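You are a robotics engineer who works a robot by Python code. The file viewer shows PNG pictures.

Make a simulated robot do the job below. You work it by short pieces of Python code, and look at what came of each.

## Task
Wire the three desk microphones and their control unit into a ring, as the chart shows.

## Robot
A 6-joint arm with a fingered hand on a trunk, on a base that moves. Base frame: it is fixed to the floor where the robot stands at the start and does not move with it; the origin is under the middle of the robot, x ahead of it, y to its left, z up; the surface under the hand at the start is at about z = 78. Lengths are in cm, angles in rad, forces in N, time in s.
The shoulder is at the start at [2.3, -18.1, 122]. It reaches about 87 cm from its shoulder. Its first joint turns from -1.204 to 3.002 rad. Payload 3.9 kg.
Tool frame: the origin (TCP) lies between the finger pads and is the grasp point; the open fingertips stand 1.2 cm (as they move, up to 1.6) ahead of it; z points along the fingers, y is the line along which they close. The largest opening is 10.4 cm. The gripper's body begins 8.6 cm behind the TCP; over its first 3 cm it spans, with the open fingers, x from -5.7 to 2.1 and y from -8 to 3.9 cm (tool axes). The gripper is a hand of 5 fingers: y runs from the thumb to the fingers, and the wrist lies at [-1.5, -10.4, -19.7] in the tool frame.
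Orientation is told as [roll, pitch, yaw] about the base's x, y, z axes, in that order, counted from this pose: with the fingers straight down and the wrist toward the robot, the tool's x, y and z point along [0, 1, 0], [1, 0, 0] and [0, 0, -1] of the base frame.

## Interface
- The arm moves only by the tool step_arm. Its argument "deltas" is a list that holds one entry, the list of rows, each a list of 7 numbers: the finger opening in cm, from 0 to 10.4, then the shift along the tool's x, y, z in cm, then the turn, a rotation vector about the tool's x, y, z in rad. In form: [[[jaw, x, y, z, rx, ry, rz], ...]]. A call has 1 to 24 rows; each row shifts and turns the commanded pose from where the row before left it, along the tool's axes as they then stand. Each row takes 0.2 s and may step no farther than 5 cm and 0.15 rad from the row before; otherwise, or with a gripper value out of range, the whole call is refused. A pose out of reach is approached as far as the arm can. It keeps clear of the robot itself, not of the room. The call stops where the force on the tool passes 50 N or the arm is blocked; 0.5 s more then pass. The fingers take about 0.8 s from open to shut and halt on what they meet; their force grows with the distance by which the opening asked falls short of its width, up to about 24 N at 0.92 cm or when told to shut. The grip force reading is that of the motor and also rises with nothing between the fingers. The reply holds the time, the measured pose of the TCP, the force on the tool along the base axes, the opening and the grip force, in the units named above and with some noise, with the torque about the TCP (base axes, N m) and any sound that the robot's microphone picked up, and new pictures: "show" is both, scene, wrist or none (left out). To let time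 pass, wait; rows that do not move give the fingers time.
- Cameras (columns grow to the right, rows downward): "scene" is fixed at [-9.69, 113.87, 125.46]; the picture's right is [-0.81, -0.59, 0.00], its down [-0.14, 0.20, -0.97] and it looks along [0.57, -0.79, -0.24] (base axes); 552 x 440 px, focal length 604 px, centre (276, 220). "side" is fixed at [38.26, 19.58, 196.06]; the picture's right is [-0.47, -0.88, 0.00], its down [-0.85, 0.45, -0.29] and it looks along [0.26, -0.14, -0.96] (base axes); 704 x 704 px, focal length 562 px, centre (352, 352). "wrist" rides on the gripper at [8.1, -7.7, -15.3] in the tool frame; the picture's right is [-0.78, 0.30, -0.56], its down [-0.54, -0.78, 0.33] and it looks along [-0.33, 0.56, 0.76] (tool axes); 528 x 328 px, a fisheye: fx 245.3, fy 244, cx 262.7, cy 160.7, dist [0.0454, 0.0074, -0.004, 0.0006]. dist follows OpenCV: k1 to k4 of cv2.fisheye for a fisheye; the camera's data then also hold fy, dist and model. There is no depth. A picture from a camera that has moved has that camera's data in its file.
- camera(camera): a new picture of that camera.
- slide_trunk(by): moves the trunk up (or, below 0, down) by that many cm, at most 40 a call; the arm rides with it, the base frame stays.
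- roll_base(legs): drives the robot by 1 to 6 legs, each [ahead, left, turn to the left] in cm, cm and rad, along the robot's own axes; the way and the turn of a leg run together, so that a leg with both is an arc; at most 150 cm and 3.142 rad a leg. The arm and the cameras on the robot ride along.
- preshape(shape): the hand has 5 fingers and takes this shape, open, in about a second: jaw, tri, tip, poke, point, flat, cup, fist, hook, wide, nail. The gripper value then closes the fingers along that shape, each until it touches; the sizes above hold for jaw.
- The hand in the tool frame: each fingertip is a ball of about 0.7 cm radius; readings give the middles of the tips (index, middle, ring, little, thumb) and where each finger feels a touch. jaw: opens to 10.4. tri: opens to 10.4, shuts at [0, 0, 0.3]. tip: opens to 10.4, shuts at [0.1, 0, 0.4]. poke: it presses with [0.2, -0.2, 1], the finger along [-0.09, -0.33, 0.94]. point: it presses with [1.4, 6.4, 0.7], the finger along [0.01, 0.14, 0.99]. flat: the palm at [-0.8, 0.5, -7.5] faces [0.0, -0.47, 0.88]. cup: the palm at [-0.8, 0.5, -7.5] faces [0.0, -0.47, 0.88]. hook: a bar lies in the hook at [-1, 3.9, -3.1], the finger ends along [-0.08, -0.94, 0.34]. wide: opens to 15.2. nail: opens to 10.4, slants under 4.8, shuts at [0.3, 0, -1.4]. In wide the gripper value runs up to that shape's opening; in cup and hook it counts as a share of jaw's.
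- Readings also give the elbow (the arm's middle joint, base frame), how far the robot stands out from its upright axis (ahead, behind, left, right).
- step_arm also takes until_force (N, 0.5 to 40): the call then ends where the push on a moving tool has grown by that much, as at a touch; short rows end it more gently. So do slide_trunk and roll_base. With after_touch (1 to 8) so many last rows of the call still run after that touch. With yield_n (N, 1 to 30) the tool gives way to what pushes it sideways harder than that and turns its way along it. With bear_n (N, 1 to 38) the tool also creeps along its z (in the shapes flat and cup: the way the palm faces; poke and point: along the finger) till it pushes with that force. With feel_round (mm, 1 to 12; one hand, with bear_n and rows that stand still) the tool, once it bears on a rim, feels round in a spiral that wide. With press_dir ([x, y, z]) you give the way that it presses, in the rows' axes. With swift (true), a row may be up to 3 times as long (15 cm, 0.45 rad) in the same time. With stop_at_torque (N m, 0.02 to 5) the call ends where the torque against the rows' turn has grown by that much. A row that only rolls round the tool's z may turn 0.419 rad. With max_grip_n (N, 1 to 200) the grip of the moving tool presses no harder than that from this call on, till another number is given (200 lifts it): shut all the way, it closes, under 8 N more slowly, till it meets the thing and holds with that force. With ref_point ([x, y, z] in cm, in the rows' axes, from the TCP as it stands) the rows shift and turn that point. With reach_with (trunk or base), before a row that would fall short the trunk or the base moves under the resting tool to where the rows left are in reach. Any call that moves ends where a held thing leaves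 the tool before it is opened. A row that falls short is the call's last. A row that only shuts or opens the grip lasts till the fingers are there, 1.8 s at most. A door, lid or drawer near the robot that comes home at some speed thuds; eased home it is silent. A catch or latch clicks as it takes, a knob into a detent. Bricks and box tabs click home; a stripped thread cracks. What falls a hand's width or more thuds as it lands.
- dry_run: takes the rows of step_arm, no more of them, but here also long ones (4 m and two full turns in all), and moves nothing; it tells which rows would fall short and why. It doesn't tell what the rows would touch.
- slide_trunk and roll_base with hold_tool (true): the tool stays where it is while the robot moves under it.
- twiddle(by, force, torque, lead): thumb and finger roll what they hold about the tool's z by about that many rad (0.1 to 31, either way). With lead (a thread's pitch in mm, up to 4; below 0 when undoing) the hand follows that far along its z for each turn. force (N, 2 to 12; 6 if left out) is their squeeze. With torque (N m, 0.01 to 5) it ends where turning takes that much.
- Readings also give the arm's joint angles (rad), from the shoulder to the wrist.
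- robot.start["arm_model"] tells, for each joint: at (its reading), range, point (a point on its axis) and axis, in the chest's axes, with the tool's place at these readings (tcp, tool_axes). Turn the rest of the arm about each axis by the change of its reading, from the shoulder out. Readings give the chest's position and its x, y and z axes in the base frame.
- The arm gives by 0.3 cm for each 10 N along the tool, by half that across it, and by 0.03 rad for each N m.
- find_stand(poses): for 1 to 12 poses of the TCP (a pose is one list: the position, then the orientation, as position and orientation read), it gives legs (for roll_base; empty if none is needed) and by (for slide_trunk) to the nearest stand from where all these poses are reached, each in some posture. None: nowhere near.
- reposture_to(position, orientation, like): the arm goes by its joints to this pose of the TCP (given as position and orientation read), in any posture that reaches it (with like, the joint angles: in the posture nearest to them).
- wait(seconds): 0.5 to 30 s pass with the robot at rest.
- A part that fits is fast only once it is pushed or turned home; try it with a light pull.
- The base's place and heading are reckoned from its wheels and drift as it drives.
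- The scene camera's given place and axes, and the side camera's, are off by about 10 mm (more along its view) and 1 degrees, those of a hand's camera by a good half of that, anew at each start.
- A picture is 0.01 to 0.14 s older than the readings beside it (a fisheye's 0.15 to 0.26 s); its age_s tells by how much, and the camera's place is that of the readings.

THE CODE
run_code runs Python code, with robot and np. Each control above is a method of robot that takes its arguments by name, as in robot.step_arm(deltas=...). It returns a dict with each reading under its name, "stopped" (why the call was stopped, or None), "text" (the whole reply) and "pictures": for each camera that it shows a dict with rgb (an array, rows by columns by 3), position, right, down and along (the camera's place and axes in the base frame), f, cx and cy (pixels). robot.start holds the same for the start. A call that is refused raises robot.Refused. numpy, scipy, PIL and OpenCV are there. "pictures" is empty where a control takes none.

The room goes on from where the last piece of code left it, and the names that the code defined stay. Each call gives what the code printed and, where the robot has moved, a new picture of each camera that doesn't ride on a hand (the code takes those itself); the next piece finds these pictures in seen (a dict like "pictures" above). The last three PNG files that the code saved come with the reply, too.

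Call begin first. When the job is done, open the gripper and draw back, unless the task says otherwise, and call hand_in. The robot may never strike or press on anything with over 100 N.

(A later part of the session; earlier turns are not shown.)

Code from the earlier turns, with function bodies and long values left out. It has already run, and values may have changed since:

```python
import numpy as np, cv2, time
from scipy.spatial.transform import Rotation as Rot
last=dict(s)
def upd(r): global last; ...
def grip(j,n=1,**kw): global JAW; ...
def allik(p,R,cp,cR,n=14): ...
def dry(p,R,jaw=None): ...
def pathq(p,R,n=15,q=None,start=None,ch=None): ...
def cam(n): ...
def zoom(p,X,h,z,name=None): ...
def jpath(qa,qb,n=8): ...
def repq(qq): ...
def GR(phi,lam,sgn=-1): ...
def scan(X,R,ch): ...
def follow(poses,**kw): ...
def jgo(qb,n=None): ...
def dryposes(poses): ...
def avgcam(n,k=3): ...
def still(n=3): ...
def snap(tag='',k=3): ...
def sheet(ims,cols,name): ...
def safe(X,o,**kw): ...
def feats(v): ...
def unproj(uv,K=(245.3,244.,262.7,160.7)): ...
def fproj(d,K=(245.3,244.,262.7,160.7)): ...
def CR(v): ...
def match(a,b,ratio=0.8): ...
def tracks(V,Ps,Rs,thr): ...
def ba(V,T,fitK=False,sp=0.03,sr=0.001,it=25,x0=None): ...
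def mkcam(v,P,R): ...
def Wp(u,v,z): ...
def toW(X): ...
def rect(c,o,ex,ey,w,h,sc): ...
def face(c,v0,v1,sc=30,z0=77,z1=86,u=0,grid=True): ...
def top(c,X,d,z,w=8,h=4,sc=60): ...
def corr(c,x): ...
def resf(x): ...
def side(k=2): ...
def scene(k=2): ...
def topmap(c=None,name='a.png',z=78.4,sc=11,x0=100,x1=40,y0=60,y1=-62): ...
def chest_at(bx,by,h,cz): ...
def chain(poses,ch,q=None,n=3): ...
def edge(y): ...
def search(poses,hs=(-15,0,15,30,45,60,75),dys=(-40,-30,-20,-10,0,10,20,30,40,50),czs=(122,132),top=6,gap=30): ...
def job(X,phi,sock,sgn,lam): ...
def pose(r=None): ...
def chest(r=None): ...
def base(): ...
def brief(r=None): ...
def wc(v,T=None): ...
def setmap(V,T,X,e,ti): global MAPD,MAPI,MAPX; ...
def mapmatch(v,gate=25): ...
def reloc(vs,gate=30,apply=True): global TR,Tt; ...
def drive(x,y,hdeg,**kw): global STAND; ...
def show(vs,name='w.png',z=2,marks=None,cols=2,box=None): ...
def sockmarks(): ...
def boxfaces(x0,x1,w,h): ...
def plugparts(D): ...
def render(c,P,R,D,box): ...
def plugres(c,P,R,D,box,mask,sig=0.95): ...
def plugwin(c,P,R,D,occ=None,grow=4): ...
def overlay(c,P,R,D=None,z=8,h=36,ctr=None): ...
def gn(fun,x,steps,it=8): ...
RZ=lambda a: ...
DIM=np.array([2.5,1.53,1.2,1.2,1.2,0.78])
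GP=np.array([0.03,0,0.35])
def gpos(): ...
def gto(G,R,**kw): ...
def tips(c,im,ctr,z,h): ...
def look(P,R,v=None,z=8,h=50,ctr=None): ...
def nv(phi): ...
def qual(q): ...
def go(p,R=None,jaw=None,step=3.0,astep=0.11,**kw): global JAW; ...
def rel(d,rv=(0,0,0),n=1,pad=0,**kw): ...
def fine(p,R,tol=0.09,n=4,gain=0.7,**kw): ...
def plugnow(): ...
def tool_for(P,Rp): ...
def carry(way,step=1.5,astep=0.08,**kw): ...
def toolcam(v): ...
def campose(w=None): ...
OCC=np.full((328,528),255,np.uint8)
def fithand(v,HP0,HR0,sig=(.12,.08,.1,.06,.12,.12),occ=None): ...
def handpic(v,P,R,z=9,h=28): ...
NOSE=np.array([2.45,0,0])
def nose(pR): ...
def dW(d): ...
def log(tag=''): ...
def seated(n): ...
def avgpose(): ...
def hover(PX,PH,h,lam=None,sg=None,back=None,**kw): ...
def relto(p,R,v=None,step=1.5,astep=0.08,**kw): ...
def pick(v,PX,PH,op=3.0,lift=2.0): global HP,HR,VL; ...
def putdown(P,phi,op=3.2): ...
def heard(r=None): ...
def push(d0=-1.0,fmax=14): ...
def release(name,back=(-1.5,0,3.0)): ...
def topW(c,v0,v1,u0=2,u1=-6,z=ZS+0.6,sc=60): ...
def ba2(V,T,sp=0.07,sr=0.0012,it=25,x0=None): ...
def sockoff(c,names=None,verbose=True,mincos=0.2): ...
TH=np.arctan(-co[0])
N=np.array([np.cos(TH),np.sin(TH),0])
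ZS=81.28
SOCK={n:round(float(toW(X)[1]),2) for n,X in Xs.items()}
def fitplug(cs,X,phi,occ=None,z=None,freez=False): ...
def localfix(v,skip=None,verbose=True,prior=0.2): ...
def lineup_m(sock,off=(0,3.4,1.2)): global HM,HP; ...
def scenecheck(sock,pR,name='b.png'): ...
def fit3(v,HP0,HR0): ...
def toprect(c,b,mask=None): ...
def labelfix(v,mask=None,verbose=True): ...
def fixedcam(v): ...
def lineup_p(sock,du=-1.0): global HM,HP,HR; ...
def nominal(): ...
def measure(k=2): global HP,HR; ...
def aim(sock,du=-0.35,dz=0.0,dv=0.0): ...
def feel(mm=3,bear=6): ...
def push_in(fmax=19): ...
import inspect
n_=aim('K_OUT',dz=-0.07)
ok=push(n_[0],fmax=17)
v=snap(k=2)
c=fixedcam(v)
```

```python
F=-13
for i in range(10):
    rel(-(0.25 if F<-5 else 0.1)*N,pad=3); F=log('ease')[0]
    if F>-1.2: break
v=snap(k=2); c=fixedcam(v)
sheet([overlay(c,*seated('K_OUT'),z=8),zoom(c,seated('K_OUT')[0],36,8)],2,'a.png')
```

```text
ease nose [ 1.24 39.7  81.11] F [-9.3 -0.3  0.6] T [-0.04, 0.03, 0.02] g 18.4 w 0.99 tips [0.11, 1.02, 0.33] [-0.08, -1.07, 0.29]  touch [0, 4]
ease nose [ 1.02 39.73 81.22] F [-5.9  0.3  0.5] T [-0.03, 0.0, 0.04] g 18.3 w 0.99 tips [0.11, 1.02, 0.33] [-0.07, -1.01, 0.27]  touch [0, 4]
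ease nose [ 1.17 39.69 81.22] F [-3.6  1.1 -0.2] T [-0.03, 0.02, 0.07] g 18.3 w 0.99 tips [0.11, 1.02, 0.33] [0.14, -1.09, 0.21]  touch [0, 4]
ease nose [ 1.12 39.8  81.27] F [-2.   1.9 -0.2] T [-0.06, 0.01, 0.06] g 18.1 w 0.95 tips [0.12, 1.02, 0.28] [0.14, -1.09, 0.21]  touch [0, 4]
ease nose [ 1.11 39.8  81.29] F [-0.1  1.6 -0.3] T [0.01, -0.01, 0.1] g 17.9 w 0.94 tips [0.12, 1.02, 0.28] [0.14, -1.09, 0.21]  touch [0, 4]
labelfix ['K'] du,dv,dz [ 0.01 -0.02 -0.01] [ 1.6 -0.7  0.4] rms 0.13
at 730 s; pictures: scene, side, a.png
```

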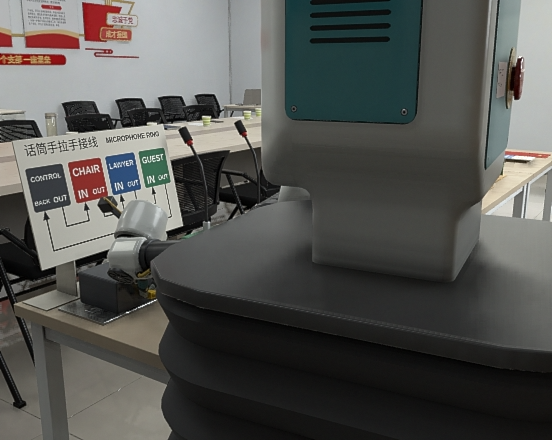

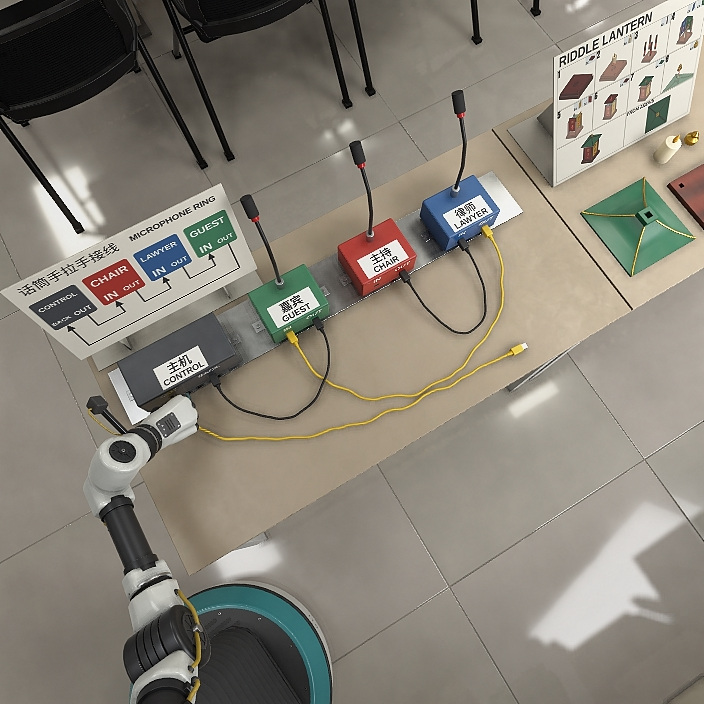

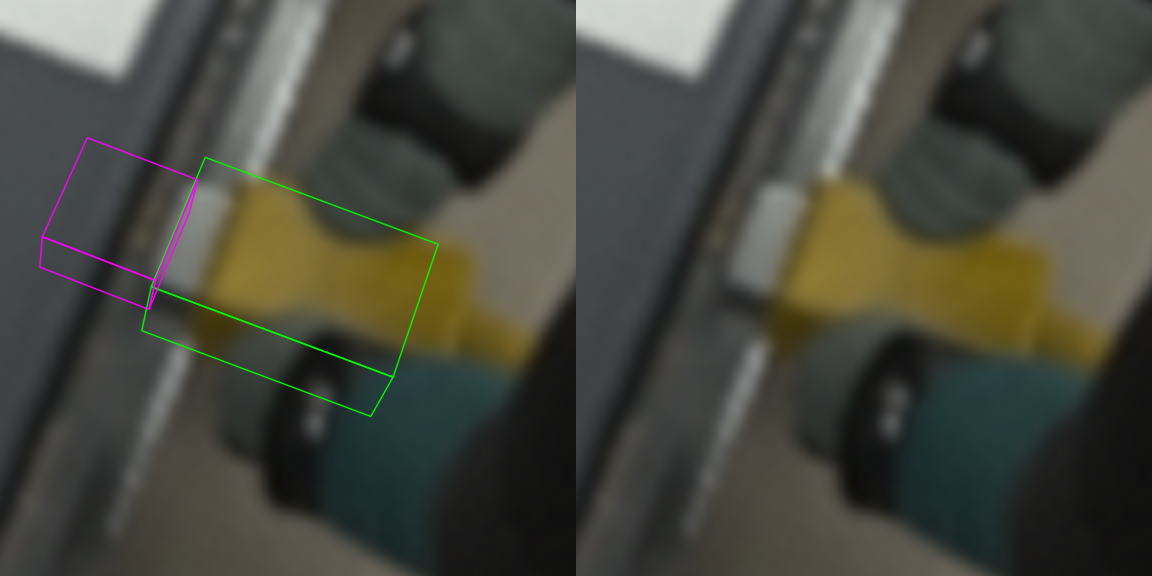

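```python
rel(dW([0.08,0.08,0]),pad=3); log('a')
grip(2.8,3); log('open')
v=snap(k=2); c=fixedcam(v)
sheet([overlay(c,*seated('K_OUT'),z=8),zoom(c,seated('K_OUT')[0],36,8)],2,'a.png')
pr=labelfix(v)
ti=np.array(last['fingertips'][0]); tt=np.array(last['fingertips'][4])
print(pr[0], 'tips W', toW(pr[0]+pr[1]@ti).round(2), toW(pr[0]+pr[1]@tt).round(2), 'GP',GP, 'DIM',DIM,'NOSE',NOSE)
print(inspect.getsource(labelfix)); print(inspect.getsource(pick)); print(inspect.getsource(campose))
```

```text
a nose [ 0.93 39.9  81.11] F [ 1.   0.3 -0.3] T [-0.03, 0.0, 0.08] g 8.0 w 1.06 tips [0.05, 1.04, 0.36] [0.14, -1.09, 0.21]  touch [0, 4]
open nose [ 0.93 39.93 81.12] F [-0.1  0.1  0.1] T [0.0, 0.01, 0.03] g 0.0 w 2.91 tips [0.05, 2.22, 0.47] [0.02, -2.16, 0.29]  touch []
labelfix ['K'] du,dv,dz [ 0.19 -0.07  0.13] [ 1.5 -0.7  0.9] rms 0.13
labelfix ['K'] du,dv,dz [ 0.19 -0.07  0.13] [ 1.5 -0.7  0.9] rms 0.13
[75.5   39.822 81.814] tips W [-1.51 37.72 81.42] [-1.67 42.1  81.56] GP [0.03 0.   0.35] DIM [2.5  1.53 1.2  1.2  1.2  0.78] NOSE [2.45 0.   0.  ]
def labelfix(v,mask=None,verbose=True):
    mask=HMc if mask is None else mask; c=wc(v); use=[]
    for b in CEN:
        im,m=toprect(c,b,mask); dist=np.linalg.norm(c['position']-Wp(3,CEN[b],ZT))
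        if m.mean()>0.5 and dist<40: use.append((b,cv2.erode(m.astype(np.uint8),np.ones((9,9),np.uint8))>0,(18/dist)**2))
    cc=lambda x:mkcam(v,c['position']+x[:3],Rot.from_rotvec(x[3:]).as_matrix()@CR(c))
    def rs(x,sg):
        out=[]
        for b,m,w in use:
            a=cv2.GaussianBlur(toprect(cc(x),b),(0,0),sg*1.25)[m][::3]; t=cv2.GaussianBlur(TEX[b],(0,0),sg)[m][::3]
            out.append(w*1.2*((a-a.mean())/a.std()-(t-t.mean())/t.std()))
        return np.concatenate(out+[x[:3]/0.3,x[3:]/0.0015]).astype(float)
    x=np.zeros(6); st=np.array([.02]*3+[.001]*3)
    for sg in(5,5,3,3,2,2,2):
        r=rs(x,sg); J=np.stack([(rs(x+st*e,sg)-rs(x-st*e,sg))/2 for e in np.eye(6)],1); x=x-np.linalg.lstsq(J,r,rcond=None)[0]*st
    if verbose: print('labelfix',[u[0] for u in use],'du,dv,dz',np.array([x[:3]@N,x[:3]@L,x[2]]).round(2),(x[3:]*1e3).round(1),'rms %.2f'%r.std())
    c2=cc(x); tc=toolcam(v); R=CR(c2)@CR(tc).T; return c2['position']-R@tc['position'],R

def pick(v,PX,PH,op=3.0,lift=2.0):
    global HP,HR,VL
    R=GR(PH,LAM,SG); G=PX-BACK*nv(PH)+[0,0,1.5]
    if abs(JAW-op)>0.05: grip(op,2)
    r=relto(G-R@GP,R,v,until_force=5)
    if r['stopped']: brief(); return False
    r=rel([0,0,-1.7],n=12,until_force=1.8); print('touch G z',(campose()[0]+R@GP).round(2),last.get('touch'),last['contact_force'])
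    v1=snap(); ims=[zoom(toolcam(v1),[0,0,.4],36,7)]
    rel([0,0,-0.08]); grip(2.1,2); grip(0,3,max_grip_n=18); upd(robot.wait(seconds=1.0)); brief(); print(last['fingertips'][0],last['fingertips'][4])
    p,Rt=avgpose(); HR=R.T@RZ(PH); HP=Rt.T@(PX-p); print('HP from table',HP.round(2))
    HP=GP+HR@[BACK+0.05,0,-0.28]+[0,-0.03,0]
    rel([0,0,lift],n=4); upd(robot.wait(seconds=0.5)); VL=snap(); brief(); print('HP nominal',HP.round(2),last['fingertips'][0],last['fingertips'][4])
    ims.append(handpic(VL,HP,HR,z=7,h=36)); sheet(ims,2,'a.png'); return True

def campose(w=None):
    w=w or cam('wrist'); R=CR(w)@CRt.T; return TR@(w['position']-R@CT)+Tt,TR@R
at 733 s; pictures: scene, side, a.png
```

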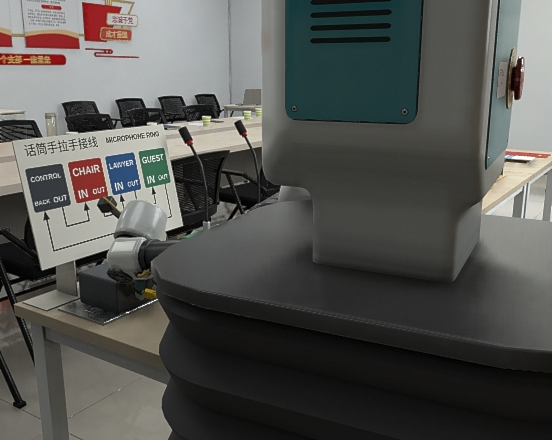

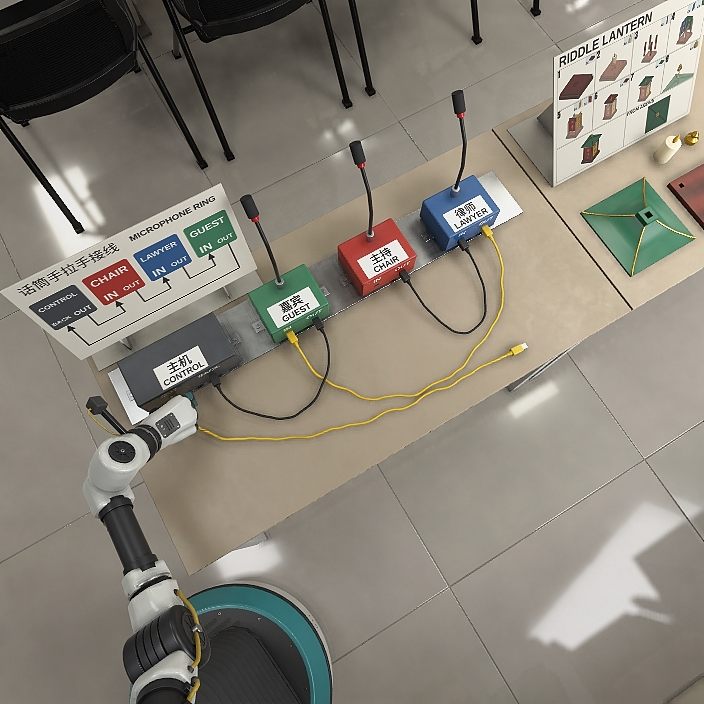

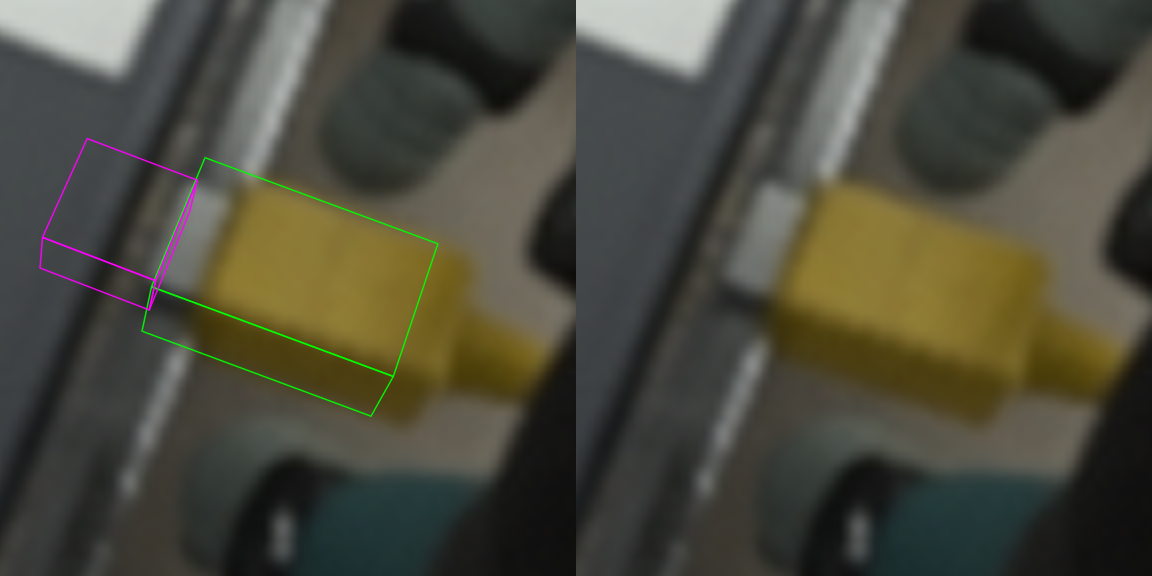

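```python
def tipsW(k=2):
    v=snap(k=k); pr=labelfix(v,verbose=False)
    ti=toW(pr[0]+pr[1]@np.array(last['fingertips'][0])); tt=toW(pr[0]+pr[1]@np.array(last['fingertips'][4]))
    print('tips W',ti.round(2),tt.round(2),'mid',((ti+tt)/2).round(2)); return (ti+tt)/2,v
m,_=tipsW()
rel(dW(np.array([-2.1,39.76,81.25])-m),n=2,pad=3); m,_=tipsW()
e=np.array([-2.1,39.76,81.25])-m
if np.abs(e).max()>0.08: rel(dW(e),pad=3); m,_=tipsW()
grip(2.1,2); grip(0,3,max_grip_n=24); upd(robot.wait(seconds=1.0)); log('held')
m,v=tipsW(); c=fixedcam(v)
sheet([overlay(c,*seated('K_OUT'),z=8),zoom(c,seated('K_OUT')[0],36,8)],2,'a.png')
```

```text
tips W [-1.51 37.72 81.42] [-1.67 42.1  81.56] mid [-1.59 39.91 81.49]
tips W [-2.07 37.56 81.22] [-2.23 41.94 81.36] mid [-2.15 39.75 81.29]
held nose [ 0.37 39.69 81.  ] F [-1.1 -0.5  0. ] T [-0.02, 0.01, 0.0] g 24.4 w 0.69 tips [0.05, 1.16, 0.45] [-0.05, -1.29, 0.33]  touch [0, 4]
tips W [-2.09 38.6  81.19] [-2.26 41.05 81.25] mid [-2.17 39.82 81.22]
labelfix ['K'] du,dv,dz [ 0.19 -0.03  0.01] [ 1.5 -0.8  0.4] rms 0.12
at 740 s; pictures: scene, side, a.png
```

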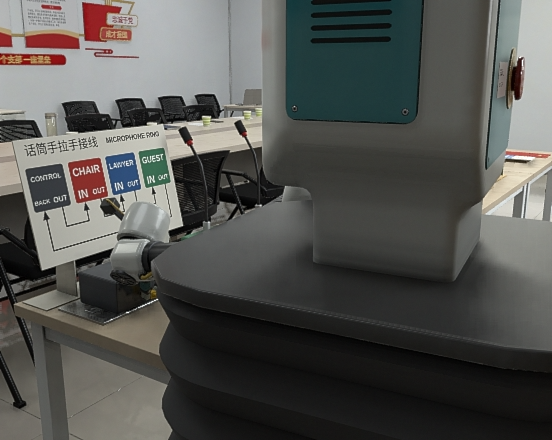

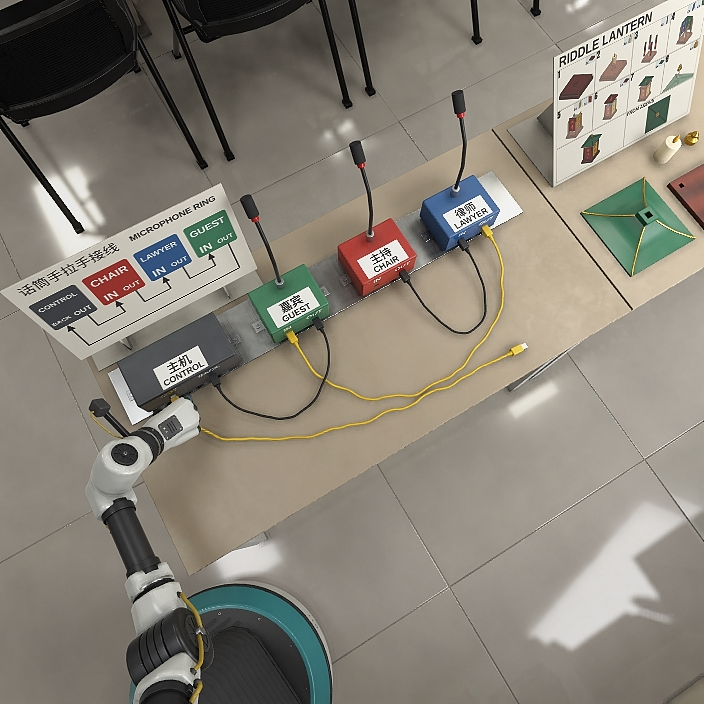

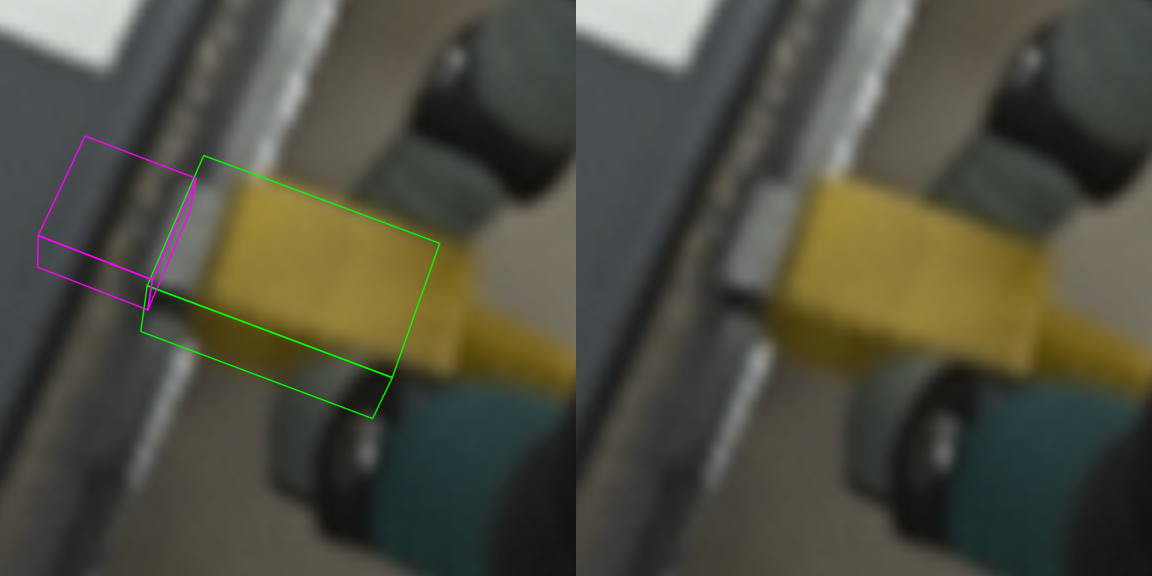

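```python
ok=push_in(fmax=20)
print(ok)
if ok: release('K_OUT',back=(-3.0,0,3.5))
else:
    m,v=tipsW(); c=fixedcam(v)
    sheet([overlay(c,*seated('K_OUT'),z=8),zoom(c,seated('K_OUT')[0],36,8)],2,'a.png')
```

```text
0 nose [ 0.51 39.66 80.93] F [-3.2 -0.3  0. ] T [0.0, 0.01, 0.0] g 24.0 w 0.72 tips [0.05, 1.16, 0.45] [-0.02, -1.34, 0.34]  touch [0, 4]
1 nose [ 0.58 39.55 81.05] F [-4.8 -0.8 -0.1] T [0.0, 0.03, -0.06] g 23.9 w 0.67 tips [0.05, 1.16, 0.45] [-0.14, -1.2, 0.24]  touch [0, 4]
2 nose [ 0.61 39.53 81.03] F [-7.7 -0.1 -0. ] T [-0.01, 0.06, -0.01] g 24.3 w 0.68 tips [0.05, 1.16, 0.45] [-0.07, -1.22, 0.31]  touch [0, 4]
3 nose [ 0.65 39.52 80.99] F [-9.4 -0.3  0.4] T [-0.01, 0.0, -0.03] g 24.5 w 0.69 tips [0.05, 1.16, 0.45] [-0.12, -1.2, 0.3]  touch [0, 4]
4 nose [ 0.69 39.43 80.93] F [-12.2   0.4   0.6] T [0.0, 0.02, 0.01] g 23.9 w 0.69 tips [0.05, 1.16, 0.45] [-0.12, -1.2, 0.3]  touch [0, 4]
5 nose [ 0.72 39.43 80.92] F [-13.9   0.2   1.2] T [-0.01, 0.03, 0.03] g 23.8 w 0.69 tips [0.05, 1.16, 0.45] [-0.17, -1.24, 0.21]  touch [0, 4]
6 nose [ 0.69 39.59 80.87] F [-15.5  -0.1   1.7] T [-0.04, 0.02, 0.01] g 24.3 w 0.69 tips [0.05, 1.16, 0.45] [-0.11, -1.17, 0.35]  touch [0, 4]
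7 nose [ 0.84 39.61 80.81] F [-16.1  -0.    1.7] T [0.02, 0.06, -0.13] g 24.3 w 0.69 tips [0.05, 1.16, 0.45] [-0.38, -1.2, 0.2]  touch [0, 4]
8 nose [ 0.95 39.48 80.89] F [-17.4   0.6   2.5] T [0.08, 0.05, -0.13] g 23.9 w 0.68 tips [0.05, 1.16, 0.45] [-0.53, -1.23, 0.23]  touch [0, 4]
9 nose [ 1.15 39.67 80.97] F [-17.5   0.2   1.6] T [0.06, 0.09, -0.19] g 24.1 w 0.68 tips [0.05, 1.16, 0.45] [-0.55, -1.16, 0.16]  touch [0, 4]
10 nose [ 1.1  39.55 81.02] F [-18.2   0.4   1.4] T [0.02, 0.09, -0.15] g 23.7 w 0.68 tips [0.05, 1.16, 0.45] [-0.55, -1.16, 0.16]  touch [0, 4]
11 nose [ 1.19 39.54 80.96] F [-20.    1.    3.9] T [0.08, 0.07, -0.16] g 23.9 w 0.68 tips [0.05, 1.16, 0.45] [-0.74, -1.13, 0.22]  touch [0, 4]
12 nose [ 1.37 39.62 81.  ] F [-21.3   1.4   3.2] T [0.08, 0.1, -0.21] g 24.4 w 0.68 tips [0.05, 1.16, 0.45] [-0.84, -1.21, 0.24]  touch [0, 4]
limit
False
tips W [-1.16 38.55 81.22] [-2.06 40.92 81.04] mid [-1.61 39.74 81.13]
labelfix ['K'] du,dv,dz [ 0.14 -0.03  0.02] [ 1.9 -0.6  0.5] rms 0.14
at 752 s; pictures: scene, side, a.png
```

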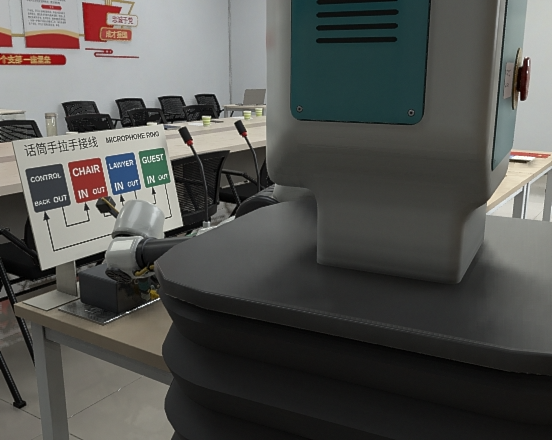

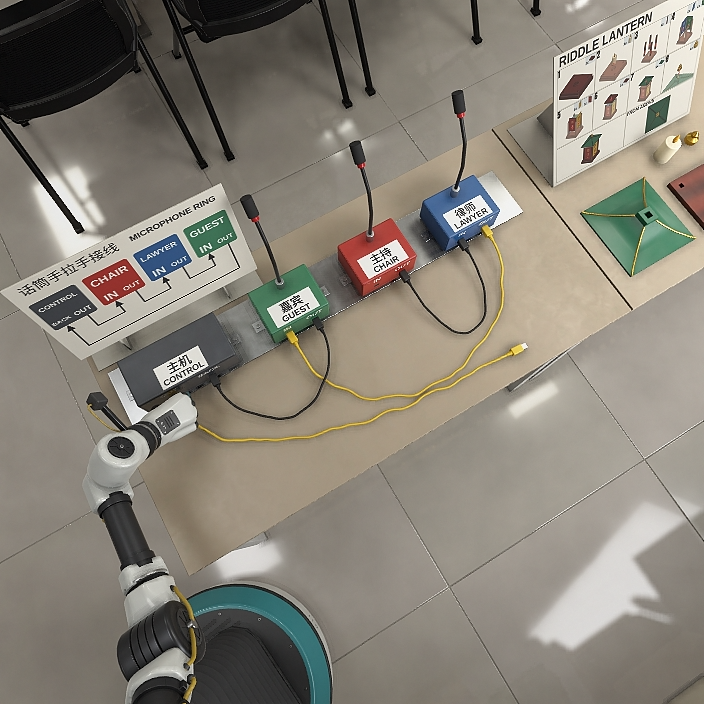

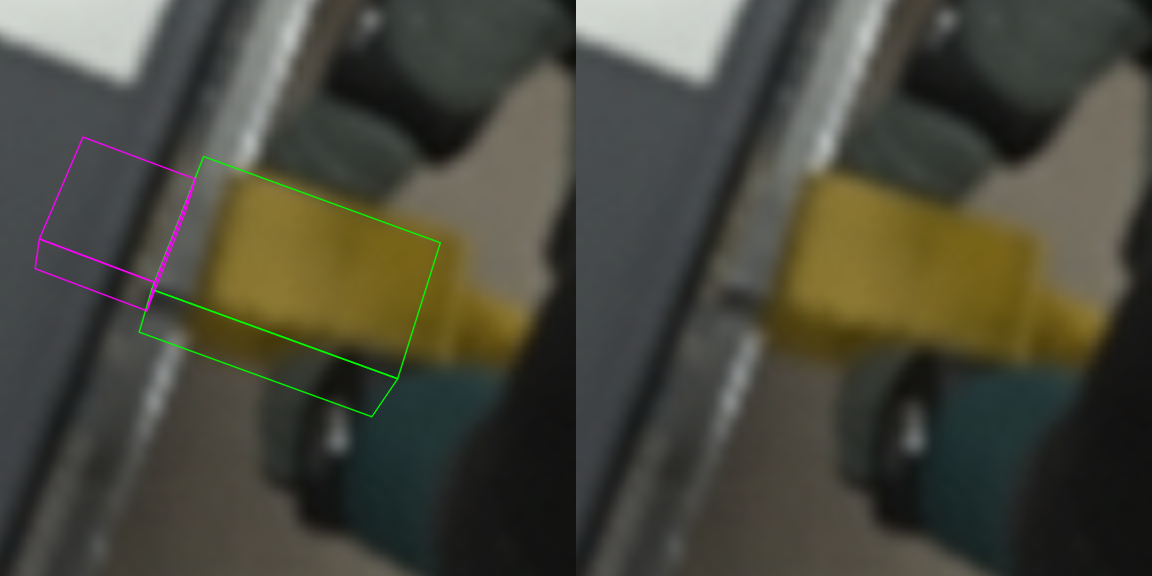

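```python
F=-21
for i in range(14):
    rel(-(0.3 if F<-5 else 0.1)*N,pad=3); F=log('ease')[0]
    if F>-1.5: break
grip(3.0,3); log('open')
m,v=tipsW(); c=fixedcam(v)
sheet([overlay(c,*seated('K_OUT'),z=8),zoom(c,seated('K_OUT')[0],36,8)],2,'a.png')
print(last['fingertips']); brief()
```

```text
ease nose [ 1.29 39.57 80.99] F [-16.5   0.5   1.8] T [0.09, 0.08, -0.16] g 24.2 w 0.68 tips [0.05, 1.16, 0.45] [-0.84, -1.21, 0.24]  touch [0, 4]
ease nose [ 1.37 39.61 80.89] F [-11.2   0.2  -0.4] T [0.06, 0.02, -0.12] g 23.5 w 0.67 tips [0.05, 1.16, 0.45] [-0.72, -1.25, 0.19]  touch [0, 4]
ease nose [ 1.29 39.59 81.07] F [-6.1 -1.   0.5] T [0.02, 0.02, -0.09] g 24.2 w 0.67 tips [0.05, 1.16, 0.45] [-0.72, -1.25, 0.19]  touch [0, 4]
ease nose [ 1.05 39.64 80.94] F [-2.2 -1.8 -0.1] T [0.04, 0.01, -0.1] g 24.2 w 0.68 tips [0.09, 1.2, 0.5] [-0.61, -1.15, 0.15]  touch [0, 4]
ease nose [ 1.01 39.65 80.99] F [ 0.9 -2.4 -1.8] T [0.02, 0.0, -0.05] g 24.4 w 0.63 tips [0.09, 1.2, 0.5] [-0.61, -1.15, 0.15]  touch [0, 4]
open nose [ 1.19 39.65 81.17] F [ 0.6 -0.6 -0.5] T [0.01, -0.01, -0.03] g 0.1 w 2.97 tips [0.04, 2.29, 0.47] [0.0, -2.36, 0.27]  touch []
tips W [-1.45 37.46 81.32] [-1.64 42.11 81.47] mid [-1.55 39.78 81.4 ]
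labelfix ['K'] du,dv,dz [-0.01  0.01 -0.  ] [ 2.1 -0.6  0.2] rms 0.13
[[0.04, 2.29, 0.47], [-0.84, -0.38, -4.76], [-2.46, -0.66, -5.53], [-3.58, -0.9, -6.09], [0.0, -2.36, 0.27]]
t 759.0 p [75.34 39.6  81.64] W [-1.95 39.73 81.64] o [ 0.449 -0.003 -1.514] F [0.22, 0.23, -0.11] T [0.04, -0.02, 0.0] w 2.97 g 0.0 stop None q [ 0.45  0.12  0.    0.92 -0.67 -1.1   2.04]
at 759 s; pictures: scene, side, a.png
```

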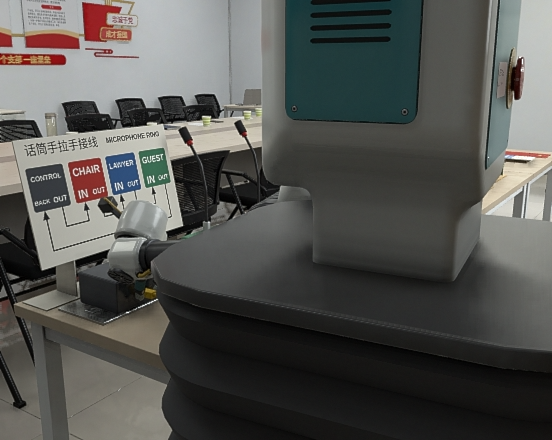

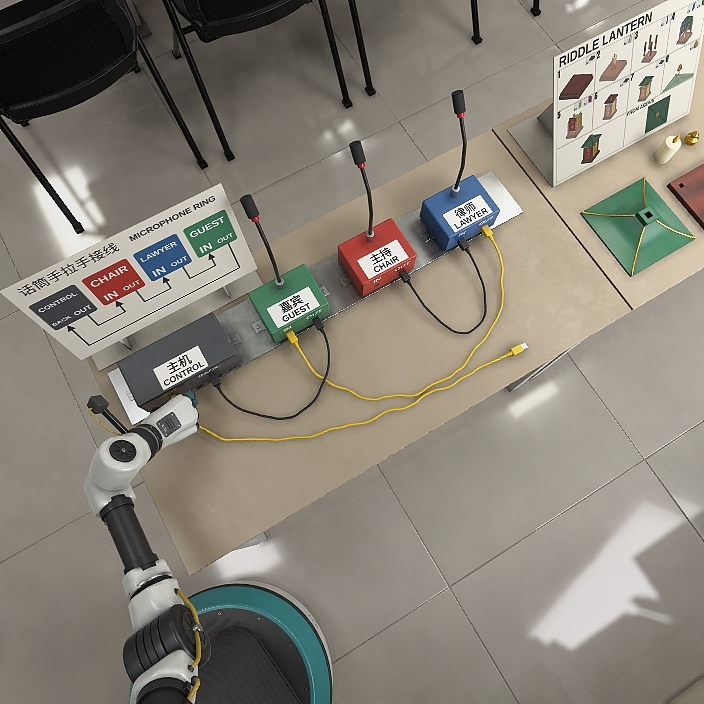

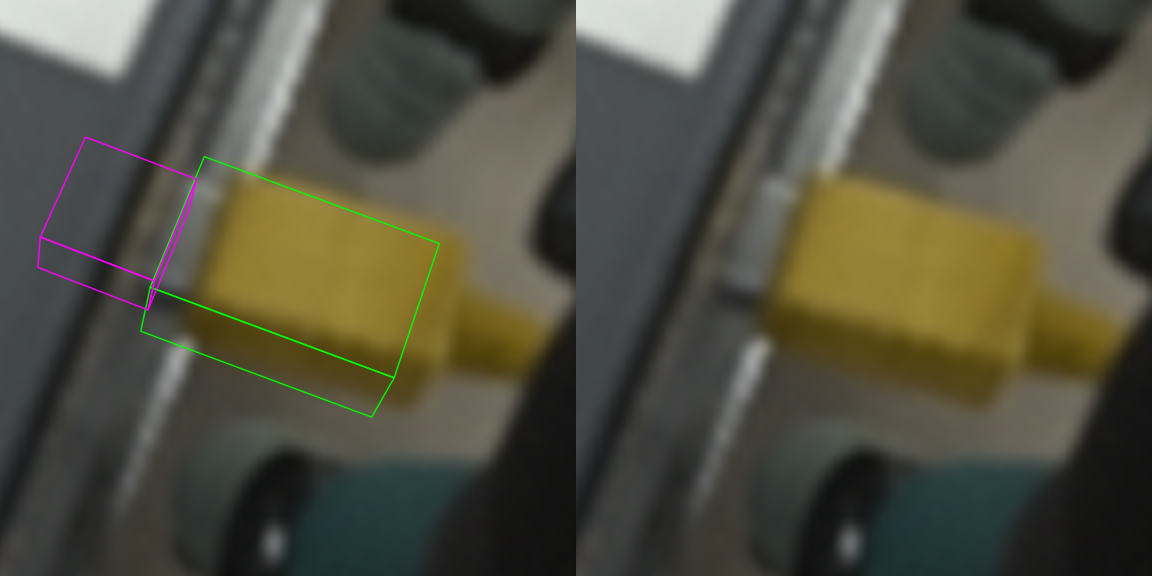

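```python
rel(dW([-3,0,3.5]),n=3)
for lam in (0.45,0.6,0.7,0.8,0.9):
    R=GR(TH,lam,1); print(lam,pathq(Wp(-3.4,39.76,81.3)-R@GP,R))
R=GR(TH,0.7,1)
gto(Wp(-10,36,85),R)
v=snap(k=2); brief()
c=wc(v); show([v],marks=sockmarks())
sheet([zoom(c,seated('K_OUT')[0],30,10),zoom(c,seated('K_BACK')[0],30,10)],2,'a.png')
```

```text
0.45 (True, np.float64(0.52), array([ 0.4 ,  0.12,  0.  ,  1.  , -0.65, -1.13,  2.03]))
0.6 (True, np.float64(0.52), array([ 0.32,  0.12,  0.  ,  1.05, -0.72, -1.01,  2.18]))
0.7 (True, np.float64(0.53), array([ 0.27,  0.13,  0.  ,  1.06, -0.8 , -0.92,  2.31]))
0.8 (True, np.float64(0.53), array([ 0.23,  0.13,  0.  ,  1.04, -0.9 , -0.83,  2.47]))
0.9 (True, np.float64(0.34), array([ 0.21,  0.14,  0.  ,  1.01, -1.03, -0.75,  2.67]))
t 762.0 p [67.3  35.34 85.01] W [-10.18  35.83  85.01] o [ 0.696  0.003 -1.523] F [-0.17, -0.09, 0.03] T [-0.02, 0.01, 0.0] w 2.97 g 0.0 stop None q [ 0.03  0.22  0.    1.47 -0.62 -1.06  2.18]
at 762 s; pictures: scene, side, w.png, a.png
```

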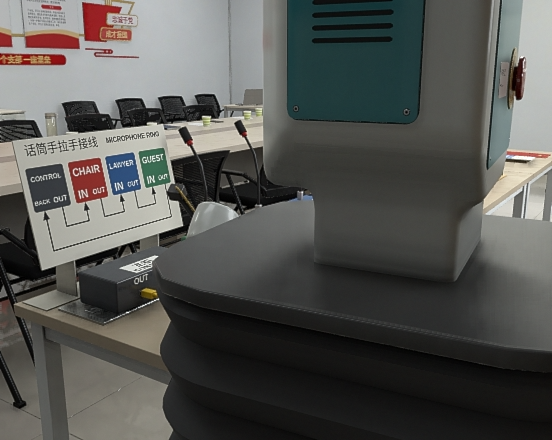

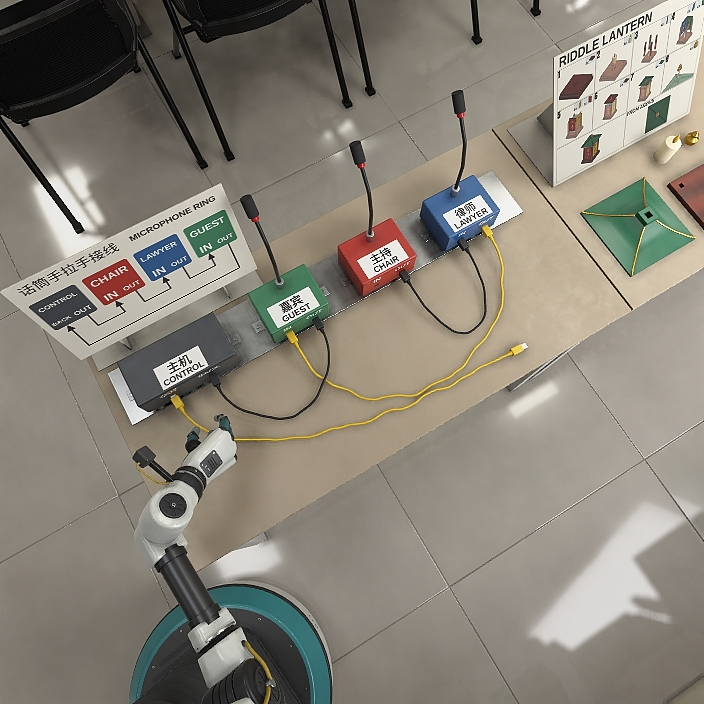

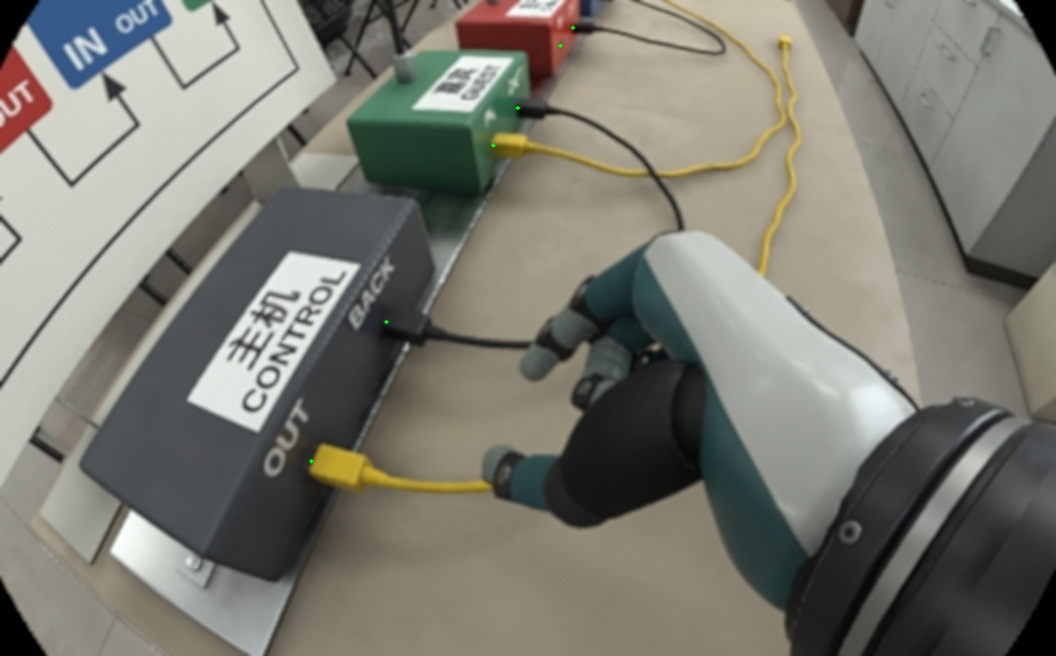

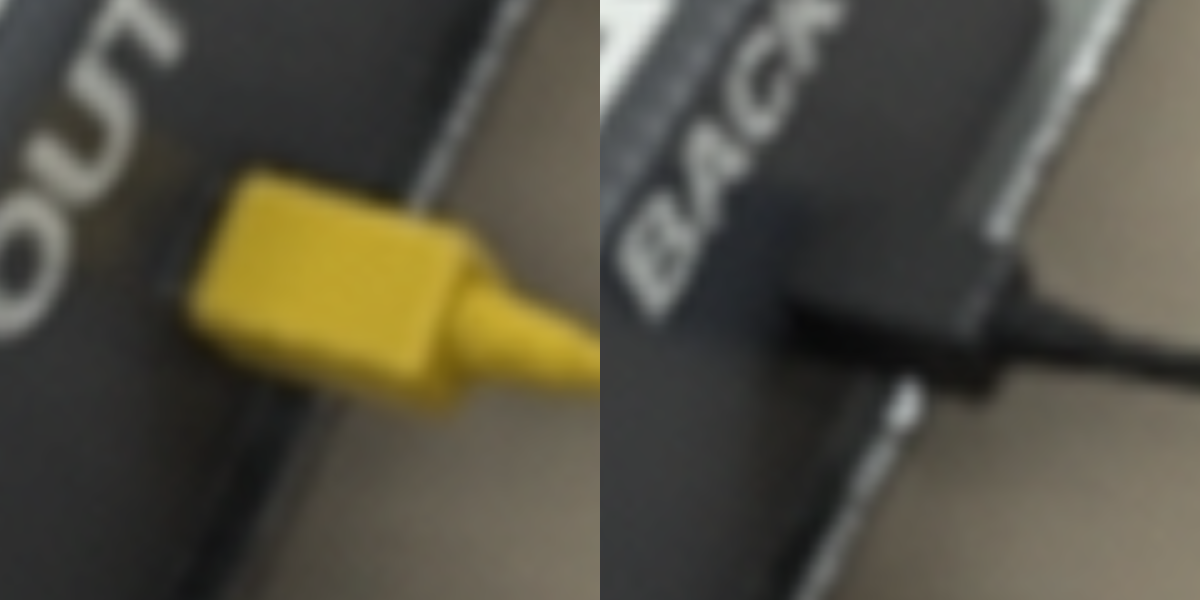

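```python
LAM=0.7; R=GR(TH,LAM,1)
gto(Wp(-5.5,39.76,84.5),R,until_force=4)
gto(Wp(-3.9,39.76,81.9),R,until_force=3); brief()
tg=np.array([-3.7,39.72,81.25])
for i in range(3):
    m,v=tipsW(); e=tg-m
    if np.abs(e).max()<0.08: break
    rel(dW(e),n=2,pad=3)
brief()
grip(1.6,2); grip(0,3,max_grip_n=12); upd(robot.wait(seconds=1.0)); log('held')
m,v=tipsW(); c=fixedcam(v)
sheet([overlay(c,*seated('K_OUT'),z=8),zoom(c,seated('K_OUT')[0],36,8)],2,'a.png')
```

```text
t 766.7 p [73.37 39.73 82.16] W [-3.91 39.94 82.16] o [ 0.708 -0.001 -1.522] F [0.1, -0.2, -0.5] T [0.02, -0.02, -0.03] w 2.97 g 0.0 stop None q [ 0.25  0.12  0.    1.11 -0.8  -0.94  2.3 ]
tips W [-3.54 37.52 81.72] [-3.72 42.17 81.85] mid [-3.63 39.84 81.78]
tips W [-3.6  37.49 81.33] [-3.77 42.14 81.47] mid [-3.68 39.81 81.4 ]
tips W [-3.64 37.41 81.16] [-3.82 42.06 81.29] mid [-3.73 39.74 81.23]
t 770.6 p [73.17 39.53 81.4 ] W [-4.12 39.75 81.4 ] o [ 0.708 -0.001 -1.522] F [-0.02, 0.16, -0.21] T [-0.01, 0.0, -0.02] w 2.97 g 0.0 stop None q [ 0.24  0.12  0.    1.09 -0.8  -0.92  2.32]
held nose [-1.16 39.46 81.7 ] F [-0.8 -1.3 -0.2] T [0.01, 0.0, 0.02] g 12.2 w 0.03 tips [0.06, 0.67, 0.38] [0.03, -0.99, 0.36]  touch [0, 4]
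tips W [-3.75 38.99 81.29] [-3.79 40.65 81.29] mid [-3.77 39.82 81.29]
labelfix ['K'] du,dv,dz [0.08 0.1  0.04] [ 0.7 -0.5  0.5] rms 0.08
at 776 s; pictures: scene, side, a.png
```

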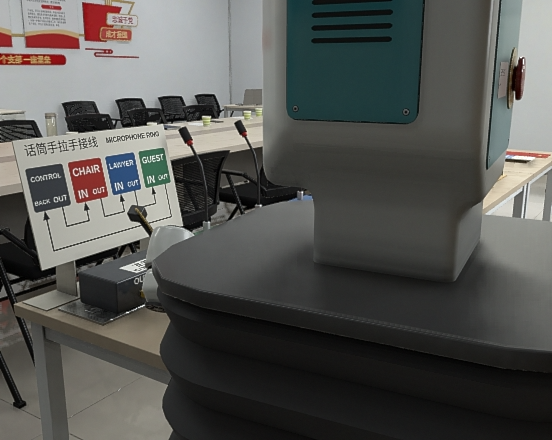

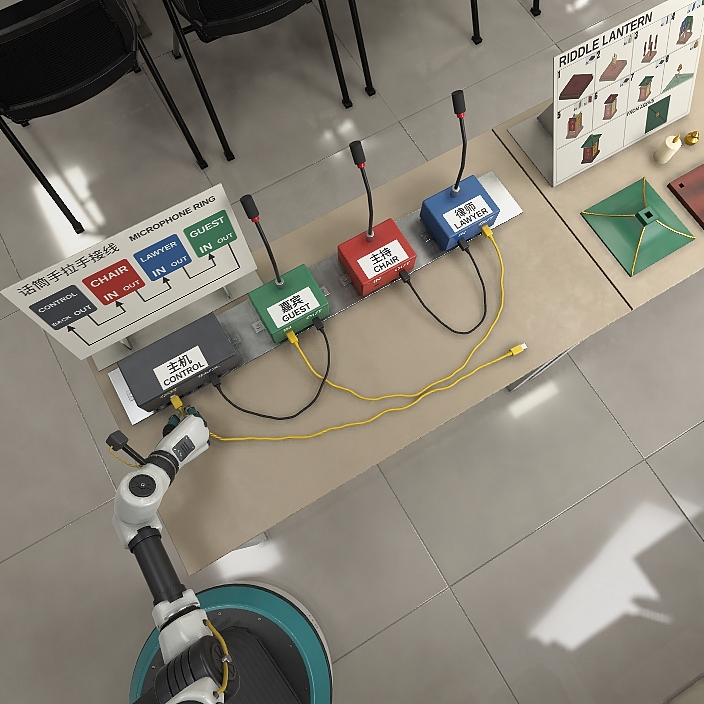

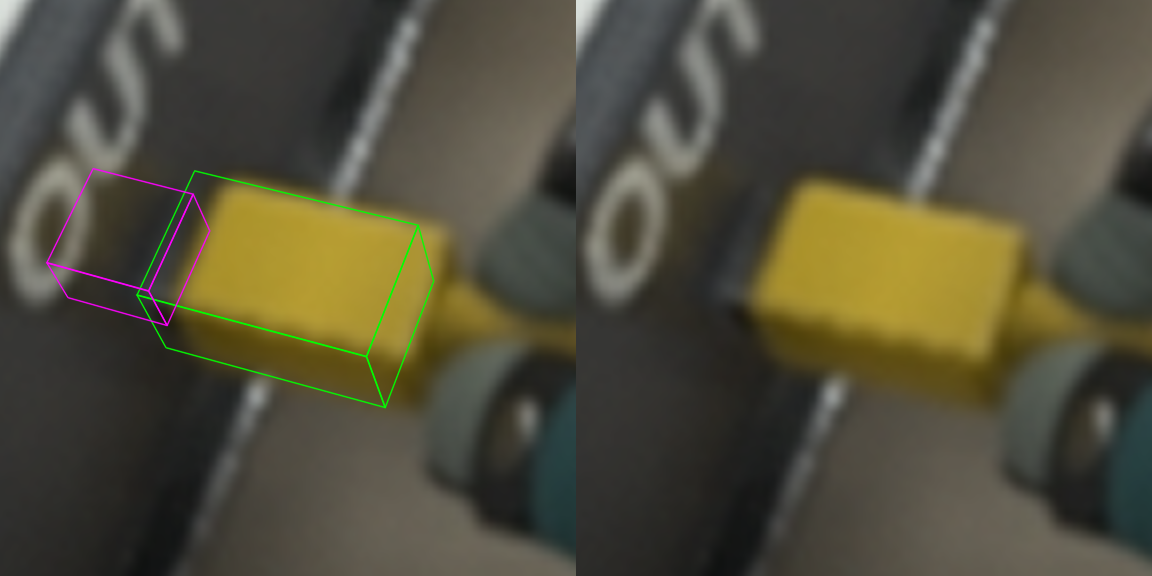

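```python
def sockfit(v,name,x0=(0.35,0,0)):
    c=fixedcam(v); x=np.array(x0,float)
    def mk(x):
        R=RZ(TH+x[1])@Rot.from_rotvec([0,x[2],0]).as_matrix(); piv=Wp(0.4,SOCK[name],ZS)
        return piv+R@[-(0.4+1.25+x[0]),0,0],R
    for rep in range(3):
        w=plugwin(c,*mk(x),DIM,None,3) if False else plugwin(c,*mk(x),DIM,OCC,3)
        x,r=gn(lambda x:plugres(c,*mk(x),DIM,*w),x,np.array([.03,.01,.01])*(2 if rep==0 else 1),6)
    print('gap %.2f yaw %.3f pitch %.3f rms %.1f'%(*x,r.std())); return x,c,mk(x)
ims=[]
for i in range(3):
    rel(dW([0,0.1,0]),pad=3); log(i)
    v=snap(k=2); c=fixedcam(v); ims.append(overlay(c,Wp(-1.6,SOCK['K_OUT'],ZS),RZ(TH),z=8))
sheet(ims,3,'a.png')
```

```text
0 nose [-1.16 39.75 81.73] F [-1.4 -1.1  0.1] T [-0.02, 0.0, -0.03] g 11.6 w 0.02 tips [0.06, 0.67, 0.38] [0.03, -0.99, 0.36]  touch [0, 4]
labelfix ['K'] du,dv,dz [ 0.07 -0.11  0.04] [ 0.9 -0.7 -0. ] rms 0.08
1 nose [-1.22 39.71 81.75] F [-1.2 -2.3 -0. ] T [0.01, -0.01, -0.03] g 12.2 w 0.02 tips [0.06, 0.67, 0.38] [-0.02, -0.86, 0.27]  touch [0, 4]
labelfix ['K'] du,dv,dz [0.1  0.02 0.07] [ 0.7 -0.9  0.2] rms 0.08
2 nose [-1.27 39.77 81.77] F [-1.5 -3.   0.4] T [-0.02, 0.01, -0.05] g 12.0 w 0.02 tips [0.06, 0.67, 0.38] [-0.02, -0.86, 0.27]  touch [0, 4]
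labelfix ['K'] du,dv,dz [0.16 0.04 0.06] [ 0.6 -0.9  0.6] rms 0.08
at 780 s; pictures: scene, side, a.png
```

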